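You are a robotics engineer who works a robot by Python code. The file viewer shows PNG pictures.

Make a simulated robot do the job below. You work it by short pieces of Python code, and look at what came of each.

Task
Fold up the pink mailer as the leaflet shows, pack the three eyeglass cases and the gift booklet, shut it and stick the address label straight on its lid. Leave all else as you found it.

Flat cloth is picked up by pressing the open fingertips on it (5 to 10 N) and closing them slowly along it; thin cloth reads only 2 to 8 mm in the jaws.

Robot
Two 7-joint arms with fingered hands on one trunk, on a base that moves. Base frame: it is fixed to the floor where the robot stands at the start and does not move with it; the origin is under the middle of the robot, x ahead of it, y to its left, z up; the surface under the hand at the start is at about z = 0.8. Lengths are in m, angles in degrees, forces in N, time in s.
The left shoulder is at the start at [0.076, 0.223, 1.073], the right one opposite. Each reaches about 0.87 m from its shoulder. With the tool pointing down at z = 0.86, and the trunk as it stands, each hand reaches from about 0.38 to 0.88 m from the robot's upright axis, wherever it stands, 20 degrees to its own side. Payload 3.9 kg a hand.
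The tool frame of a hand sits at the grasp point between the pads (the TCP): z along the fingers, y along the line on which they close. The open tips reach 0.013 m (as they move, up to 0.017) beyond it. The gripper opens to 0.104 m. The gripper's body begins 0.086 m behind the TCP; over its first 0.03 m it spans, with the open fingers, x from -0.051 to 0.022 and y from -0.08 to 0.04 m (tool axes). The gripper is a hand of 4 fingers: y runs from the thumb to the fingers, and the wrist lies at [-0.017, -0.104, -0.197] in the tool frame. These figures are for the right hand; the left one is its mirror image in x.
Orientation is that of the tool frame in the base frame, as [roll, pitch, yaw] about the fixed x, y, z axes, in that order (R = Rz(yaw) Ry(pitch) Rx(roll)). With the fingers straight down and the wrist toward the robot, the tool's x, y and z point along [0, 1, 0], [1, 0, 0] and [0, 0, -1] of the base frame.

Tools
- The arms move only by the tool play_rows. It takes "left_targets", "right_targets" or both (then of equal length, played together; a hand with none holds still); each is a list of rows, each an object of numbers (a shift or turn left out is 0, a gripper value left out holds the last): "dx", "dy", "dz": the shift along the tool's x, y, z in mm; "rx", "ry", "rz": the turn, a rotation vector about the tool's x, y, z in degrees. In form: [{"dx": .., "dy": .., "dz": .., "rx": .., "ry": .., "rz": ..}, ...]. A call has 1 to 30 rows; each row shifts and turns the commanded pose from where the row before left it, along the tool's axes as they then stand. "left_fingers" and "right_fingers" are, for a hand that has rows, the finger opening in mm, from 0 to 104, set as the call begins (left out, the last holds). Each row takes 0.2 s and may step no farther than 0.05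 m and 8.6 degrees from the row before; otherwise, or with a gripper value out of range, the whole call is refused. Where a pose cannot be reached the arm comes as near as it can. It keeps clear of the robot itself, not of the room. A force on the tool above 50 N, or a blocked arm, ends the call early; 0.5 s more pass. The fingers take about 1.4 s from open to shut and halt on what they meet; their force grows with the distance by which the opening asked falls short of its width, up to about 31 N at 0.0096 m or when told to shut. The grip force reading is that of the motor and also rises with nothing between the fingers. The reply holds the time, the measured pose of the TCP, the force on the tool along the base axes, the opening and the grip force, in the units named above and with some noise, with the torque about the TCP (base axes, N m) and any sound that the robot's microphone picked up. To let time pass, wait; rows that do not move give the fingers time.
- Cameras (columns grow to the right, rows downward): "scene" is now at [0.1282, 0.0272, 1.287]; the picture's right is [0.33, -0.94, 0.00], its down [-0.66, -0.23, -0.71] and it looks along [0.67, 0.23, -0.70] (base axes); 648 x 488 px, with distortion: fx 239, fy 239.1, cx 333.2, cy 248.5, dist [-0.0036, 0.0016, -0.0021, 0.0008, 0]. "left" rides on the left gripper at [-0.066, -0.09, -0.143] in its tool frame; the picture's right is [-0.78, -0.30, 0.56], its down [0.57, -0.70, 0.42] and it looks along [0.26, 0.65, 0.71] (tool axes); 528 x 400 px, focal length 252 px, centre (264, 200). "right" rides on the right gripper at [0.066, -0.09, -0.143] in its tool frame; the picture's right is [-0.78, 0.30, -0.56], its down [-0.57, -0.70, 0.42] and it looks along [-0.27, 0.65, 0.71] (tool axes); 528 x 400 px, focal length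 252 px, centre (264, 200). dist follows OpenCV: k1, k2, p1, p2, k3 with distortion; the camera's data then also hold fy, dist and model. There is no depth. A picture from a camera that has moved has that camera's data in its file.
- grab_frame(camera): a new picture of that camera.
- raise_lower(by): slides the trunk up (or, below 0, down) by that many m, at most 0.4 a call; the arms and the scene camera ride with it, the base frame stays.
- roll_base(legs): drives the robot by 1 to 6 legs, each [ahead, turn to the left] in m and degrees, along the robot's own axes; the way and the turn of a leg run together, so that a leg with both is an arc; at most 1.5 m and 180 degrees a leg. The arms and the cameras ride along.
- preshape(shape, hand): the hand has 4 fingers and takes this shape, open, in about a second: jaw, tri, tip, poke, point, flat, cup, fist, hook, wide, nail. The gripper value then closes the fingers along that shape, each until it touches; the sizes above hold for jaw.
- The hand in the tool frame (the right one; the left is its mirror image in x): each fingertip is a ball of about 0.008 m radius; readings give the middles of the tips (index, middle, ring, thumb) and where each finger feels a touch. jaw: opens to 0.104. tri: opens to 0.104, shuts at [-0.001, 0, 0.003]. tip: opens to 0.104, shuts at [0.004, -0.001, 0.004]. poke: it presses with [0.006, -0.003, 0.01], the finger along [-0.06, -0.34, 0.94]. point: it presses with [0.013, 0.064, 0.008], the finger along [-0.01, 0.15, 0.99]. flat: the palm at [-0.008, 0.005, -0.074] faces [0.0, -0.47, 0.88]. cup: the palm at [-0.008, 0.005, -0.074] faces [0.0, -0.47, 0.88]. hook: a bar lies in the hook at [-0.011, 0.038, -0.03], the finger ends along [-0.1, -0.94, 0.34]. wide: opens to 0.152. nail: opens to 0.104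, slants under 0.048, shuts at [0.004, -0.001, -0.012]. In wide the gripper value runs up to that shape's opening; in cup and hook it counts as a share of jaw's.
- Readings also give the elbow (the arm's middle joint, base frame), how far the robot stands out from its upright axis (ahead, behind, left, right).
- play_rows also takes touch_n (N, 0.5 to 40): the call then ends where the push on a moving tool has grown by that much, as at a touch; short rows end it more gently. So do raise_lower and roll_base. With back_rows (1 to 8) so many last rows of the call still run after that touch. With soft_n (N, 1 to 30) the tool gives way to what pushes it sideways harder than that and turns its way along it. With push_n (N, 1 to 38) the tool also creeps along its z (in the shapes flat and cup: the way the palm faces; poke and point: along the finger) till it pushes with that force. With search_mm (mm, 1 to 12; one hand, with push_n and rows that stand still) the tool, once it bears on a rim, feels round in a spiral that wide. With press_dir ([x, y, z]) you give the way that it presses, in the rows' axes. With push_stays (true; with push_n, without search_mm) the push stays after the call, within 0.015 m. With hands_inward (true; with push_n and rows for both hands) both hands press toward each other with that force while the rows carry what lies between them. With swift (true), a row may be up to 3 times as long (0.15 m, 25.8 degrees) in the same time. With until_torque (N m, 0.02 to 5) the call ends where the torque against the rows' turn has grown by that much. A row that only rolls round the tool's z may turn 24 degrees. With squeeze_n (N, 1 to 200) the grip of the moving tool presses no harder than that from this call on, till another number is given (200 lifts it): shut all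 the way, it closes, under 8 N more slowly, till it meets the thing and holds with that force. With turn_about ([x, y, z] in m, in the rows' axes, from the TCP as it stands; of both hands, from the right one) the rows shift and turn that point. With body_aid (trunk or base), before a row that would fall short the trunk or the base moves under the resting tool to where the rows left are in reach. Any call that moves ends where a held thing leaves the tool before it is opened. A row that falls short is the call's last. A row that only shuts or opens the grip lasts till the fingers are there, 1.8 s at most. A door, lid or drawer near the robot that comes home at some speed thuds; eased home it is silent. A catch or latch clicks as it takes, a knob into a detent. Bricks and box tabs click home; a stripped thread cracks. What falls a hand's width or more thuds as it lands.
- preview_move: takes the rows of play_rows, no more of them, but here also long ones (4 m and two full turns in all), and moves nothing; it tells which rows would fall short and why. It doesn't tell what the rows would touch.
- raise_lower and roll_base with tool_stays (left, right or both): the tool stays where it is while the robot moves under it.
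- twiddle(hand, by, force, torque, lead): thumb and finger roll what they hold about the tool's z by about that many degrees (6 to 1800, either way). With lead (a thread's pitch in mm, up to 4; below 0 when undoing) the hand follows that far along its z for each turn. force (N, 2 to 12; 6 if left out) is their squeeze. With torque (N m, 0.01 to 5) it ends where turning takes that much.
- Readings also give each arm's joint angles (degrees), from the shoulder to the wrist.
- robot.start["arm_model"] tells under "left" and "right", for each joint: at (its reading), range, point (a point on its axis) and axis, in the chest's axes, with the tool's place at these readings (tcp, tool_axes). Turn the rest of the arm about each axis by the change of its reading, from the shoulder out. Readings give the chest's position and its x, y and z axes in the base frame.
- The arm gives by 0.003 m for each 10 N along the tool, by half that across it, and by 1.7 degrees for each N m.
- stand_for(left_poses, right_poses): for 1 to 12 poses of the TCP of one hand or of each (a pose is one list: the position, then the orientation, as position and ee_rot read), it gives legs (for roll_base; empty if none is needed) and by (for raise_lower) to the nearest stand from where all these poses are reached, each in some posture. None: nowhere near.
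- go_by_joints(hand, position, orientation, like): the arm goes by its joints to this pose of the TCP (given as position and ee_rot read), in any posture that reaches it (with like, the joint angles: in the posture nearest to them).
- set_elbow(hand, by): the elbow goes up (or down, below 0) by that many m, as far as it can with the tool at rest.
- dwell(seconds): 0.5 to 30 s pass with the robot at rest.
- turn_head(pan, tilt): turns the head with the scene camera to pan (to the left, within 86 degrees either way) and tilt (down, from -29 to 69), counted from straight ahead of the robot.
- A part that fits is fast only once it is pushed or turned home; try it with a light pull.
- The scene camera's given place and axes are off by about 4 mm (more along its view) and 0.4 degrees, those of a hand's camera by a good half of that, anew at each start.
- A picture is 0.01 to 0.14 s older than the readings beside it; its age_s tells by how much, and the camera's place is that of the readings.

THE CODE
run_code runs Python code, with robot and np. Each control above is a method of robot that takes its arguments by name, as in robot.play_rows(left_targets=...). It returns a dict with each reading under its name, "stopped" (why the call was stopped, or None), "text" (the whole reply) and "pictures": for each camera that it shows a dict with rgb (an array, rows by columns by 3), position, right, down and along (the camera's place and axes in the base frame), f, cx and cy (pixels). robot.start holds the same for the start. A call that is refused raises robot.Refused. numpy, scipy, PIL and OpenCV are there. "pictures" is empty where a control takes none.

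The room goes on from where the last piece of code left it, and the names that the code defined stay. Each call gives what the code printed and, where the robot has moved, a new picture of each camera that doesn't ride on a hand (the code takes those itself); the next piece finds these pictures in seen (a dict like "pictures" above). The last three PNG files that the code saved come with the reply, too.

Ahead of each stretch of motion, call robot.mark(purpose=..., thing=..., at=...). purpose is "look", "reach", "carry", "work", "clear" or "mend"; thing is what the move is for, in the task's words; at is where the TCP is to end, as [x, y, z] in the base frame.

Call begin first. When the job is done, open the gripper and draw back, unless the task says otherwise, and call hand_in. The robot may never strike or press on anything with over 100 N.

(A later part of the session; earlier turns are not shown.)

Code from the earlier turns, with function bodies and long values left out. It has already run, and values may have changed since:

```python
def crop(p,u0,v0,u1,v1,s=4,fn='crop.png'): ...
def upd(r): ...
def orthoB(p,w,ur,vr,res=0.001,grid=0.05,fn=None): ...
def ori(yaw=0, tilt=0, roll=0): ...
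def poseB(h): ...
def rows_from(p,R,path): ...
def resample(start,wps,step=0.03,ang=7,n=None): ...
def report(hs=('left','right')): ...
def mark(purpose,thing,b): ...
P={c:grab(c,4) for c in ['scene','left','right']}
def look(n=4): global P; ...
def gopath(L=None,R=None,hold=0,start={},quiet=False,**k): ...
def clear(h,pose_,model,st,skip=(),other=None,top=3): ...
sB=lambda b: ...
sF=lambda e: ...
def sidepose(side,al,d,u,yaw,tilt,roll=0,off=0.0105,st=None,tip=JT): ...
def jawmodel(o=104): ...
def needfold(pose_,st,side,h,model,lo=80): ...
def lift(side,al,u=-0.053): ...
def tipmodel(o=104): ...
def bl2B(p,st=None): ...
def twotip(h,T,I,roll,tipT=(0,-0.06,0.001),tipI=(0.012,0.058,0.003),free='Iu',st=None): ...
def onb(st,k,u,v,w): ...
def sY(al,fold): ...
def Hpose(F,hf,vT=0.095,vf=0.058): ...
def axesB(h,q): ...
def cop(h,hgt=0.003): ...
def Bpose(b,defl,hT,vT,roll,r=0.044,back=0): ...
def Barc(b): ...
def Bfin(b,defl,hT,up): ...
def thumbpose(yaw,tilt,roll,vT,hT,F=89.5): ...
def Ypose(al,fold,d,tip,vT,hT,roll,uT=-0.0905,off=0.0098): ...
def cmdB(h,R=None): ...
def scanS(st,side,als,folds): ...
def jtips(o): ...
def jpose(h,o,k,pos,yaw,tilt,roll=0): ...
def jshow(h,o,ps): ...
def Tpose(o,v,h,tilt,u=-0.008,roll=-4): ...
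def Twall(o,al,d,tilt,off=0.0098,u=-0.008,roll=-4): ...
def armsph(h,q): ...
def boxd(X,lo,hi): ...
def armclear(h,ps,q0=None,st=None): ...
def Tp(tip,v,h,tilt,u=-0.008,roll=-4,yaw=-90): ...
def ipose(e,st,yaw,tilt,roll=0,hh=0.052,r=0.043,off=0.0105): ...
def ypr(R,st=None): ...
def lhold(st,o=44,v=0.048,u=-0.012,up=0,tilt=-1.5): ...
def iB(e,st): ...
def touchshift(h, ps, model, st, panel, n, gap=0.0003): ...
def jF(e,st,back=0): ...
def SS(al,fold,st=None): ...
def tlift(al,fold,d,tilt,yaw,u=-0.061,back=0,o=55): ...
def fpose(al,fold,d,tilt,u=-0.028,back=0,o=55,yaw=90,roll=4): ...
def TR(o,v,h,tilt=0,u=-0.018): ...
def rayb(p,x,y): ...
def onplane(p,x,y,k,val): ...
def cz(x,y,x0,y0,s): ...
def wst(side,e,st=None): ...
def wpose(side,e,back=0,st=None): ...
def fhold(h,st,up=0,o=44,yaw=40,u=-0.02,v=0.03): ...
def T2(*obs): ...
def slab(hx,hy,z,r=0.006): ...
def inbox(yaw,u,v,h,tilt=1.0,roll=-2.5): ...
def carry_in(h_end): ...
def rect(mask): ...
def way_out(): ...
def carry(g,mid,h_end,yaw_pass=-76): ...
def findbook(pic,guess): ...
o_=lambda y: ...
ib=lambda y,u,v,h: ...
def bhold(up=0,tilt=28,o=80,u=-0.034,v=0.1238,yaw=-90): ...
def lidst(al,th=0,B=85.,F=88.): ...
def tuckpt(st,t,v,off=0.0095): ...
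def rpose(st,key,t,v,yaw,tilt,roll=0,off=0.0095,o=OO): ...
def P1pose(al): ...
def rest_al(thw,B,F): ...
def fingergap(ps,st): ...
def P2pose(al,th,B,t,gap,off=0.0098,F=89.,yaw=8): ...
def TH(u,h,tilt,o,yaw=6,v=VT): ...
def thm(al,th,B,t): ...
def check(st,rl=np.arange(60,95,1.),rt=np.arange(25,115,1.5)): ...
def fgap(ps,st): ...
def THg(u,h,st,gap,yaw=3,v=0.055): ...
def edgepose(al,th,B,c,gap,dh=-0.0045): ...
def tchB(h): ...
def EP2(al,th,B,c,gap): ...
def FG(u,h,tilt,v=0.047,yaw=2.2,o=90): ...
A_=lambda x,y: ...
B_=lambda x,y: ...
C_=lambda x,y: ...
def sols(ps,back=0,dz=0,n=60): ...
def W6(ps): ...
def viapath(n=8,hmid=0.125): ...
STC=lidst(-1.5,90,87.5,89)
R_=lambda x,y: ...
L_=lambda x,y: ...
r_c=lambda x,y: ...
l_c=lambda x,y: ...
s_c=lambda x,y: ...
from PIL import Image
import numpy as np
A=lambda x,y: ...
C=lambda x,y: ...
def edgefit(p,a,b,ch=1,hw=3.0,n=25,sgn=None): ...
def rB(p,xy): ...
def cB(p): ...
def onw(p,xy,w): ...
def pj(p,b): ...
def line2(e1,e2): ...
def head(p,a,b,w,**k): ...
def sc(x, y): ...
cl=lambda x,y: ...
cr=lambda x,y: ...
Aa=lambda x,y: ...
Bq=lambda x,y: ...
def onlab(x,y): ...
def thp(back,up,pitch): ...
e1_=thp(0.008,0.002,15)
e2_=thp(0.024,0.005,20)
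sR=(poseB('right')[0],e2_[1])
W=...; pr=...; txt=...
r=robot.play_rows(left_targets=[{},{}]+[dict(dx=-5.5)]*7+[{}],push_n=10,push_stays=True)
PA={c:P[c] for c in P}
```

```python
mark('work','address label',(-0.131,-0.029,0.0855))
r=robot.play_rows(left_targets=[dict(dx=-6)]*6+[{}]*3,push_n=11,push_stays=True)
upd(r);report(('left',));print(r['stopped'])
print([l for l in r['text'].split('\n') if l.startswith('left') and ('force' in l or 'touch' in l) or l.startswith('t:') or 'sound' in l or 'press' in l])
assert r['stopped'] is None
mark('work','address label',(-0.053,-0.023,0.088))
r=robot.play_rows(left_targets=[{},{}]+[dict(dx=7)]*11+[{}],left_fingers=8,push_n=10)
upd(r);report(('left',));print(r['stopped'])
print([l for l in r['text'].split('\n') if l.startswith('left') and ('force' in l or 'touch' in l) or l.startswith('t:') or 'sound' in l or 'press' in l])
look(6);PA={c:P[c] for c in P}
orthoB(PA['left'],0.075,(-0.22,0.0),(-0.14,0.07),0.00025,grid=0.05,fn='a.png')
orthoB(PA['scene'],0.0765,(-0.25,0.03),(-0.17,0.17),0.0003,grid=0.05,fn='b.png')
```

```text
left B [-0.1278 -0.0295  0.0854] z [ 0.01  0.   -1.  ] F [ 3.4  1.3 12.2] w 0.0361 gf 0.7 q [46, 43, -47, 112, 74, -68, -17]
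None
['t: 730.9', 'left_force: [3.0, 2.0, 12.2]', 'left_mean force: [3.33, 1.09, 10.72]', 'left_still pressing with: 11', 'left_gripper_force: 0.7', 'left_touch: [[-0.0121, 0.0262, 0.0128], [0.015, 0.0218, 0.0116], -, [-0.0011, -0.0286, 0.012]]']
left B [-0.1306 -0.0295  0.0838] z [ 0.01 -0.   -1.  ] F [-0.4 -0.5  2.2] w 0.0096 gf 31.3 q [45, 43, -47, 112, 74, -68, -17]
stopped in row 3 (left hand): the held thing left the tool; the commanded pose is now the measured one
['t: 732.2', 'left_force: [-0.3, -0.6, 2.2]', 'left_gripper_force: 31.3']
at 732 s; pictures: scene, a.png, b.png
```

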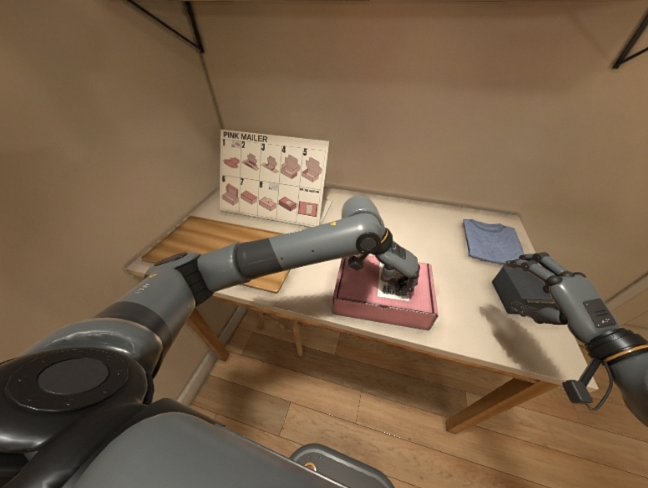

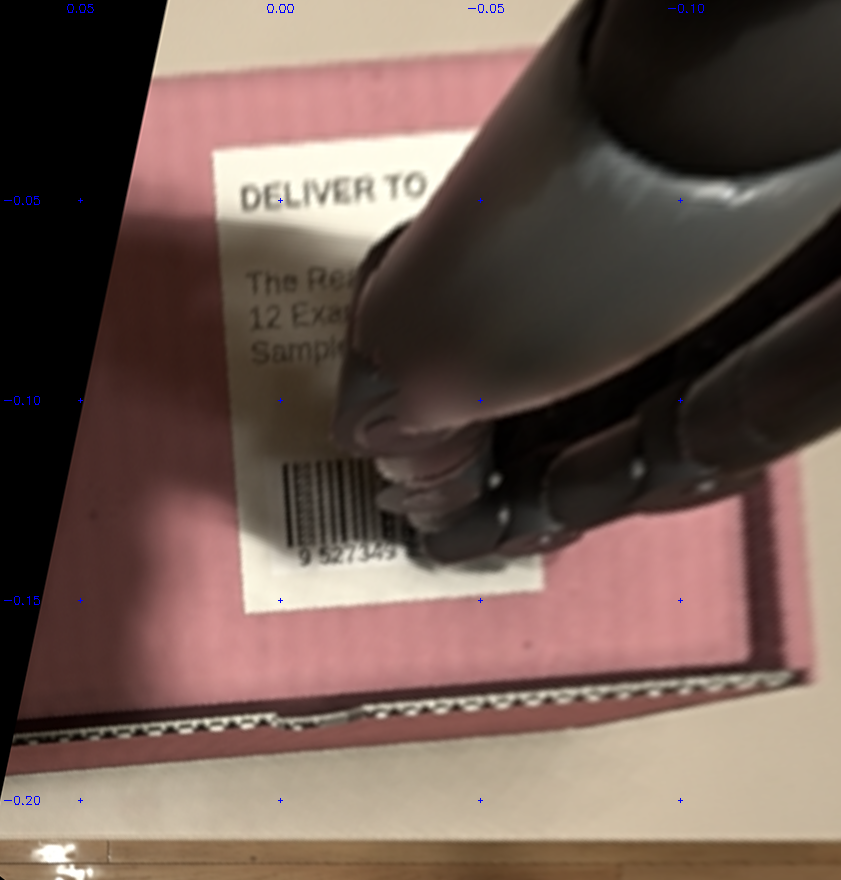

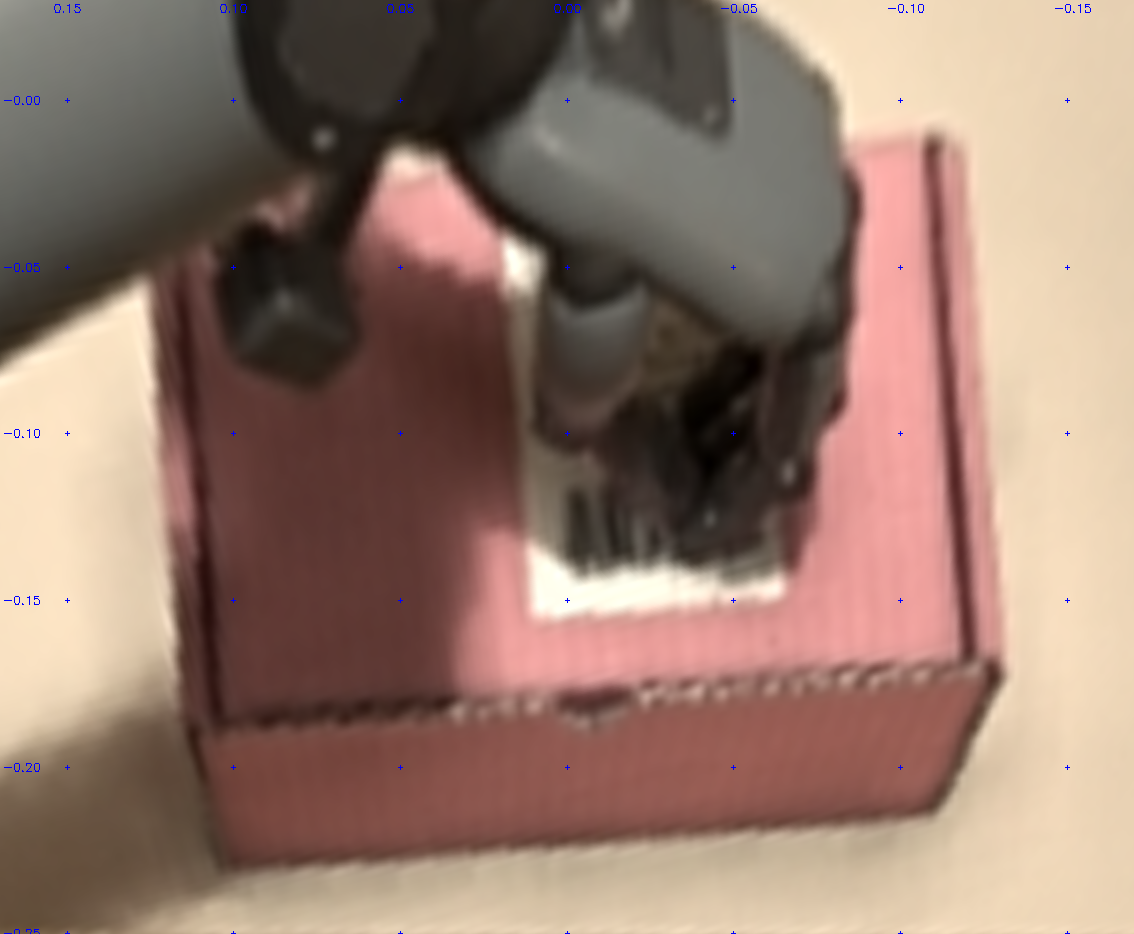

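```python
sL=poseB('left')
W=[(sL[0]+[0,0.002,0.025],sL[1]),(np.array([-0.122,0.05,0.155]),ori(-80,2,0)),(np.array([-0.11,0.19,0.19]),ori(-70,4,0))]
pl=resample(sL,W[:1],0.013,4)+resample(W[0],W[1:],0.035,5)
txt=robot.preview_move(left_targets=rows_from(sL[0],sL[1],pl))['text'].split('\n')[0];print(len(pl),txt[:200])
assert txt.startswith('every')
mark('clear','address label',W[-1][0])
r=gopath(L=pl,start={'left':sL},left_fingers=80,squeeze_n=200)
last=W[-1]
r=robot.dwell(seconds=2);upd(r);print([l for l in r['text'].split('\n') if 'sound' in l or 'touch' in l])
look(8);PA={c:P[c] for c in P}
orthoB(PA['left'],0.075,(-0.22,0.02),(-0.16,0.16),0.0003,grid=0.05,fn='a.png')
orthoB(PA['scene'],0.075,(-0.25,0.03),(-0.17,0.17),0.0003,grid=0.05,fn='b.png')
Image.fromarray(np.hstack([PA['left']['rgb'],PA['right']['rgb']]).astype(np.uint8)).resize((1584,600),Image.LANCZOS).save('c.png')
```

```text
9 every row is in reach
left B [-0.1102  0.1906  0.1876] z [ 0.02 -0.07 -1.  ] F [0.1 1.  0.4] w 0.0807 gf 0.0 q [25, 72, -12, 120, 100, -71, -25]
[]
at 737 s; pictures: scene, a.png, b.png, c.png
```

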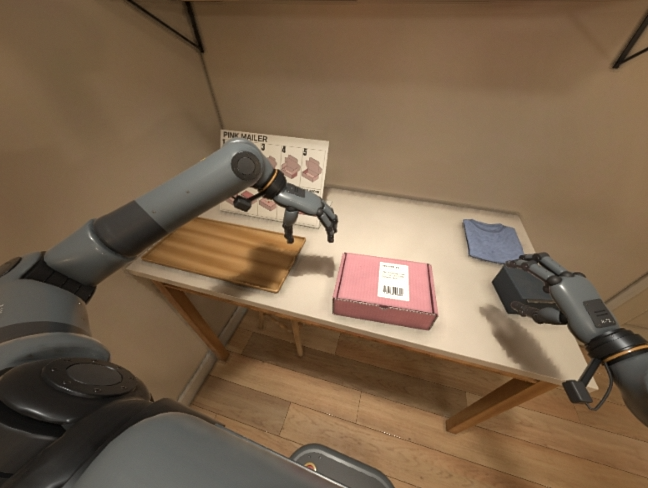

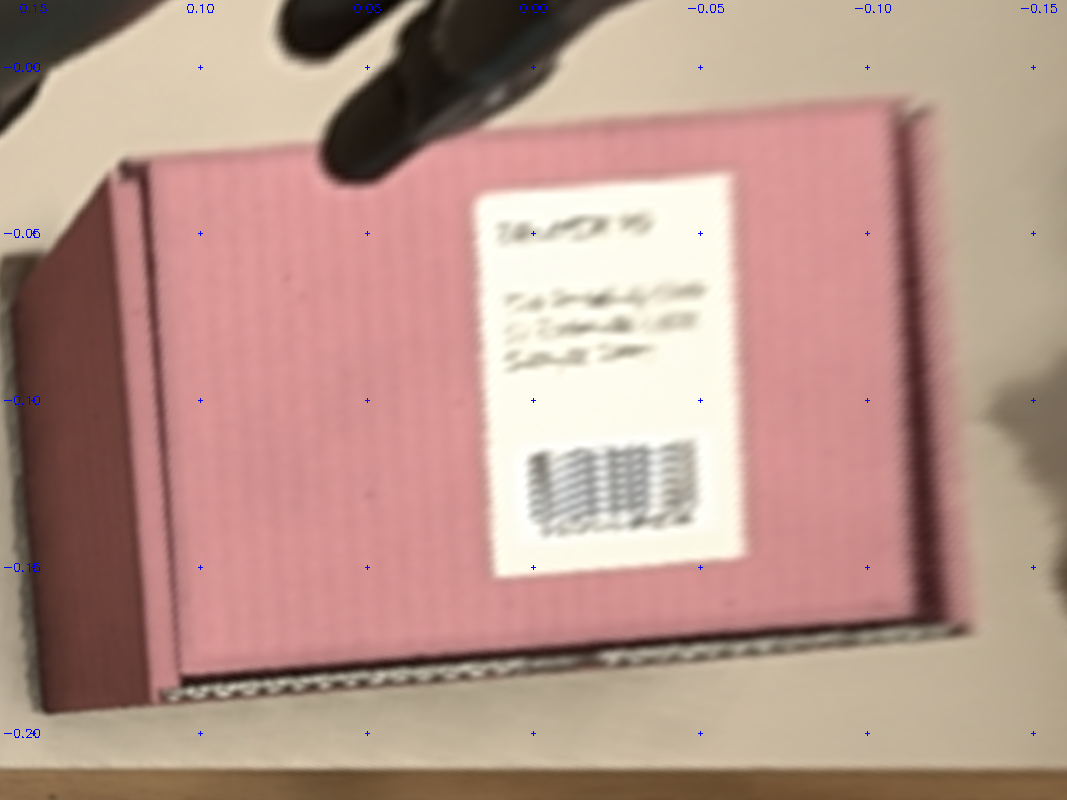

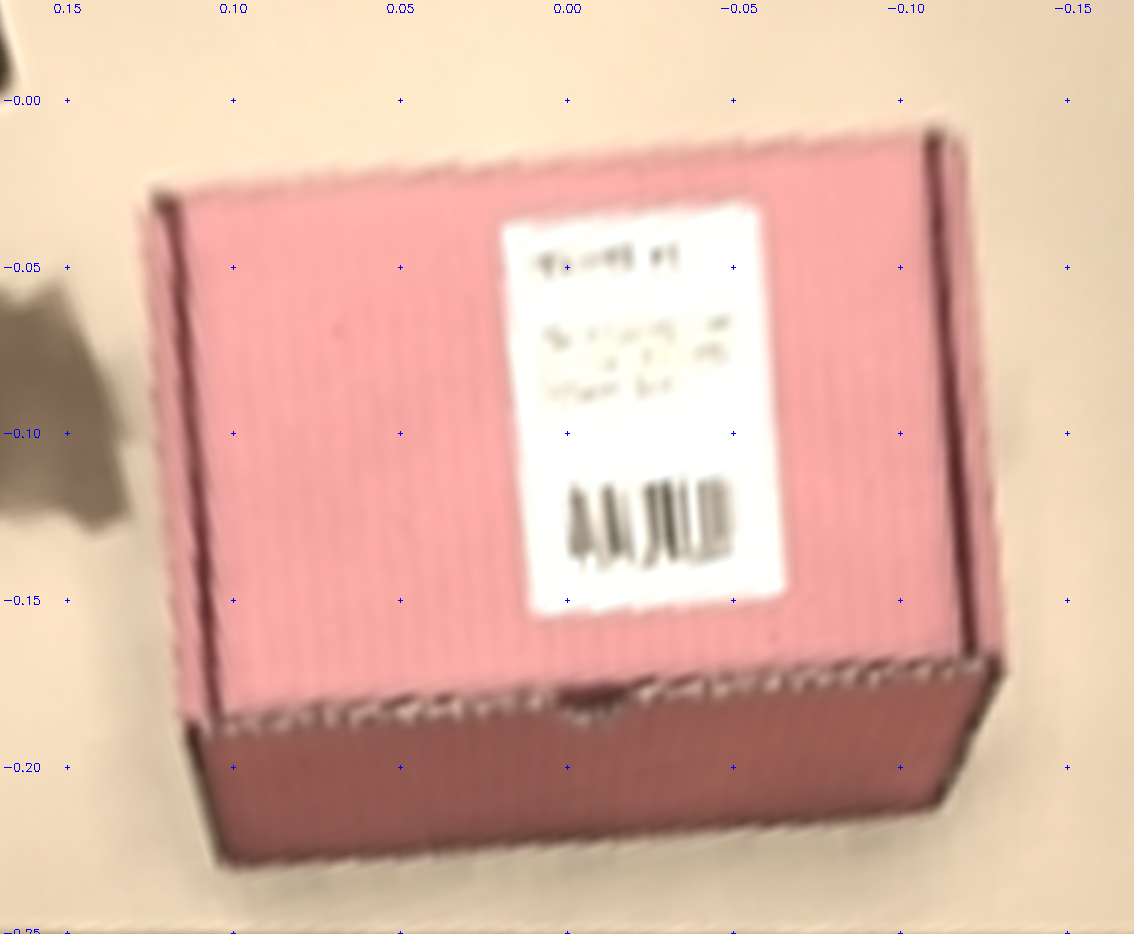

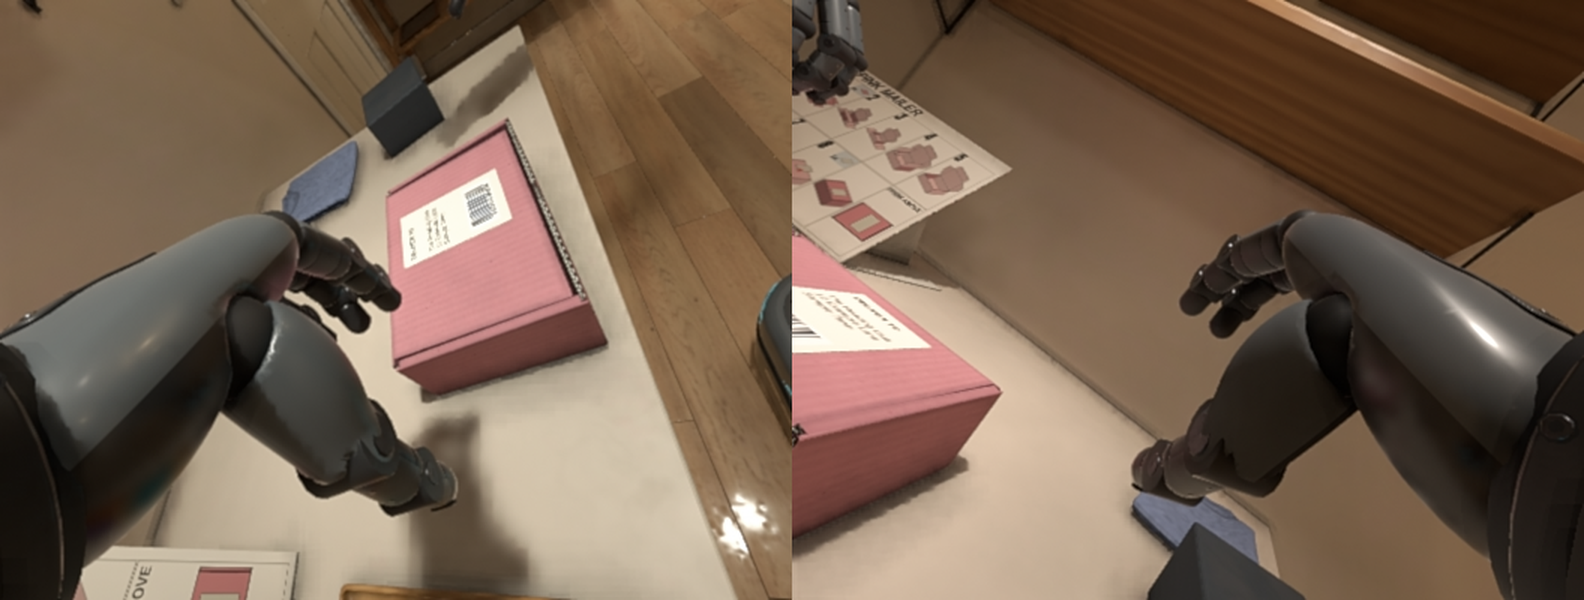

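```python
L,Sn=PA['left'],PA['scene']
print('label far / lid back (left cam)');head(L,(-0.0325,-0.055,0.0755),(-0.0378,0.012,0.0755),0.0755);head(L,(-0.0095,-0.10,0.0765),(-0.0175,0.0,0.0765),0.0765)
print('label near / lid front (left cam)');head(L,(-0.1468,-0.059,0.073),(-0.1525,0.007,0.073),0.073)
print('label left / lid slit (scene)');head(Sn,(-0.148,0.0115,0.0745),(-0.042,0.0195,0.0745),0.0745);head(Sn,(-0.175,0.105,0.075),(-0.045,0.1145,0.075),0.075,sgn=1)
p0=robot.start['pictures']['scene']
orthoB(p0,0.0,(-0.25,0.40),(-0.6,0.8),0.0012,grid=0.1,fn='a.png')
orthoB(Sn,0.0,(-0.25,0.40),(-0.6,0.8),0.0012,grid=0.1,fn='b.png')
crop(PA['right'],0,140,160,380,4,'c.png')
```

```text
label far / lid back (left cam)
[-0.0324 -0.0551  0.0755] [-0.0377  0.012   0.0755] dir 94.53 rms 0.11
[-0.0097 -0.0999  0.0765] [-0.0181  0.0002  0.0765] dir 94.80 rms 0.12
label near / lid front (left cam)
[-0.1467 -0.059   0.073 ] [-0.1522  0.007   0.073 ] dir 94.74 rms 0.08
label left / lid slit (scene)
[-0.1479  0.0112  0.0745] [-0.042   0.0194  0.0745] dir 4.40 rms 0.15
[-0.1749  0.1041  0.075 ] [-0.045   0.1145  0.075 ] dir 4.61 rms 0.12
at 737 s; pictures: a.png, b.png, c.png
```

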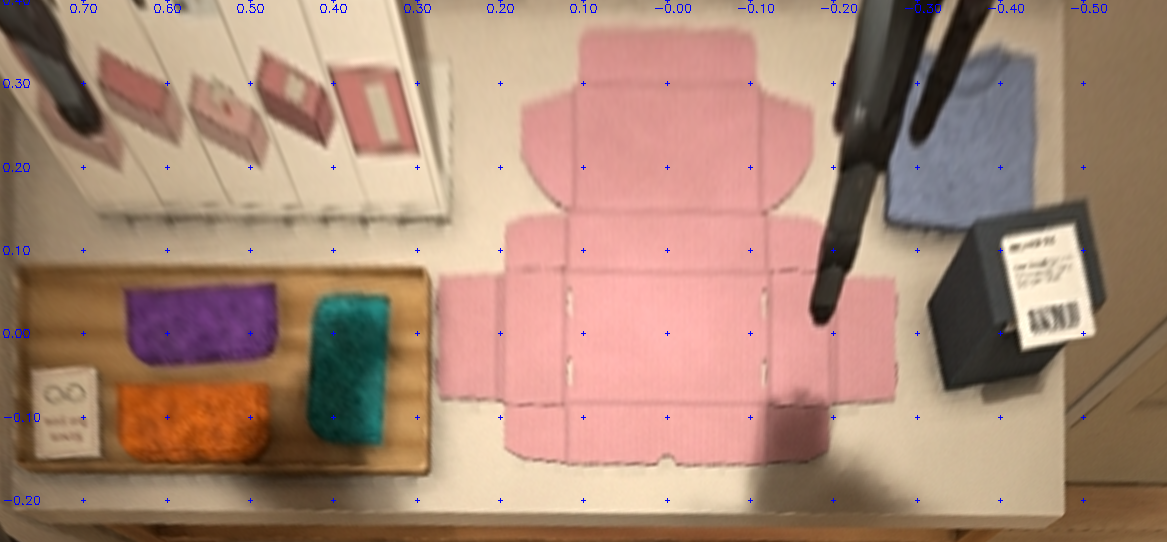

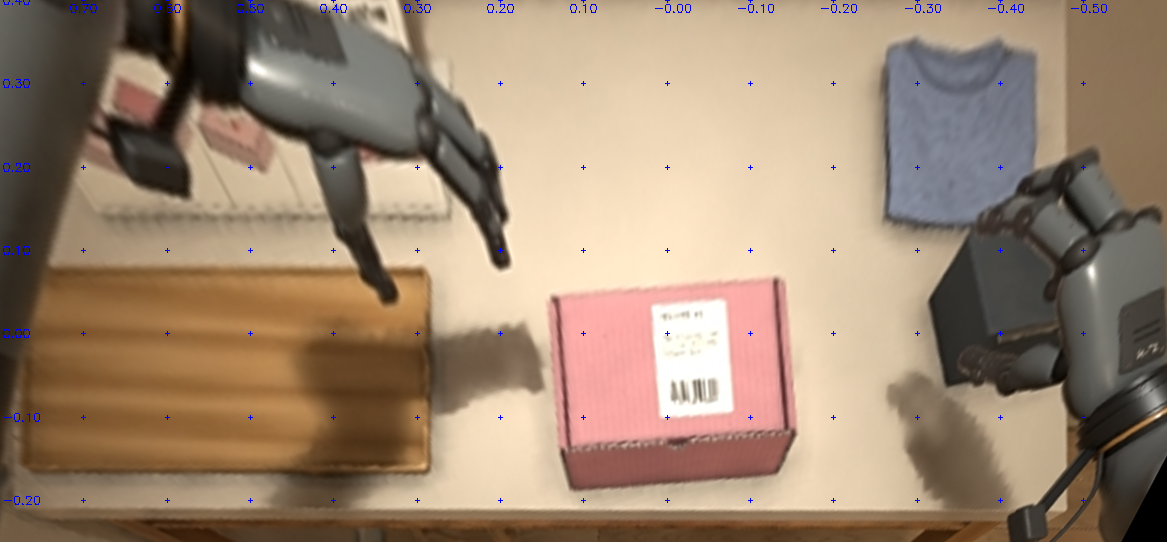

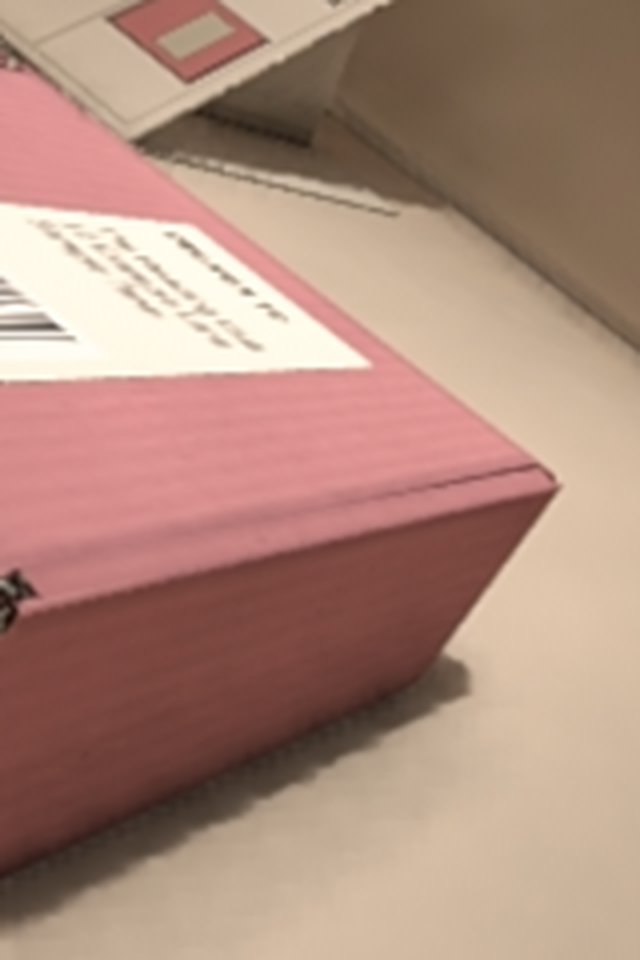

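Request:
hand_in()

```text
Handed in.
```

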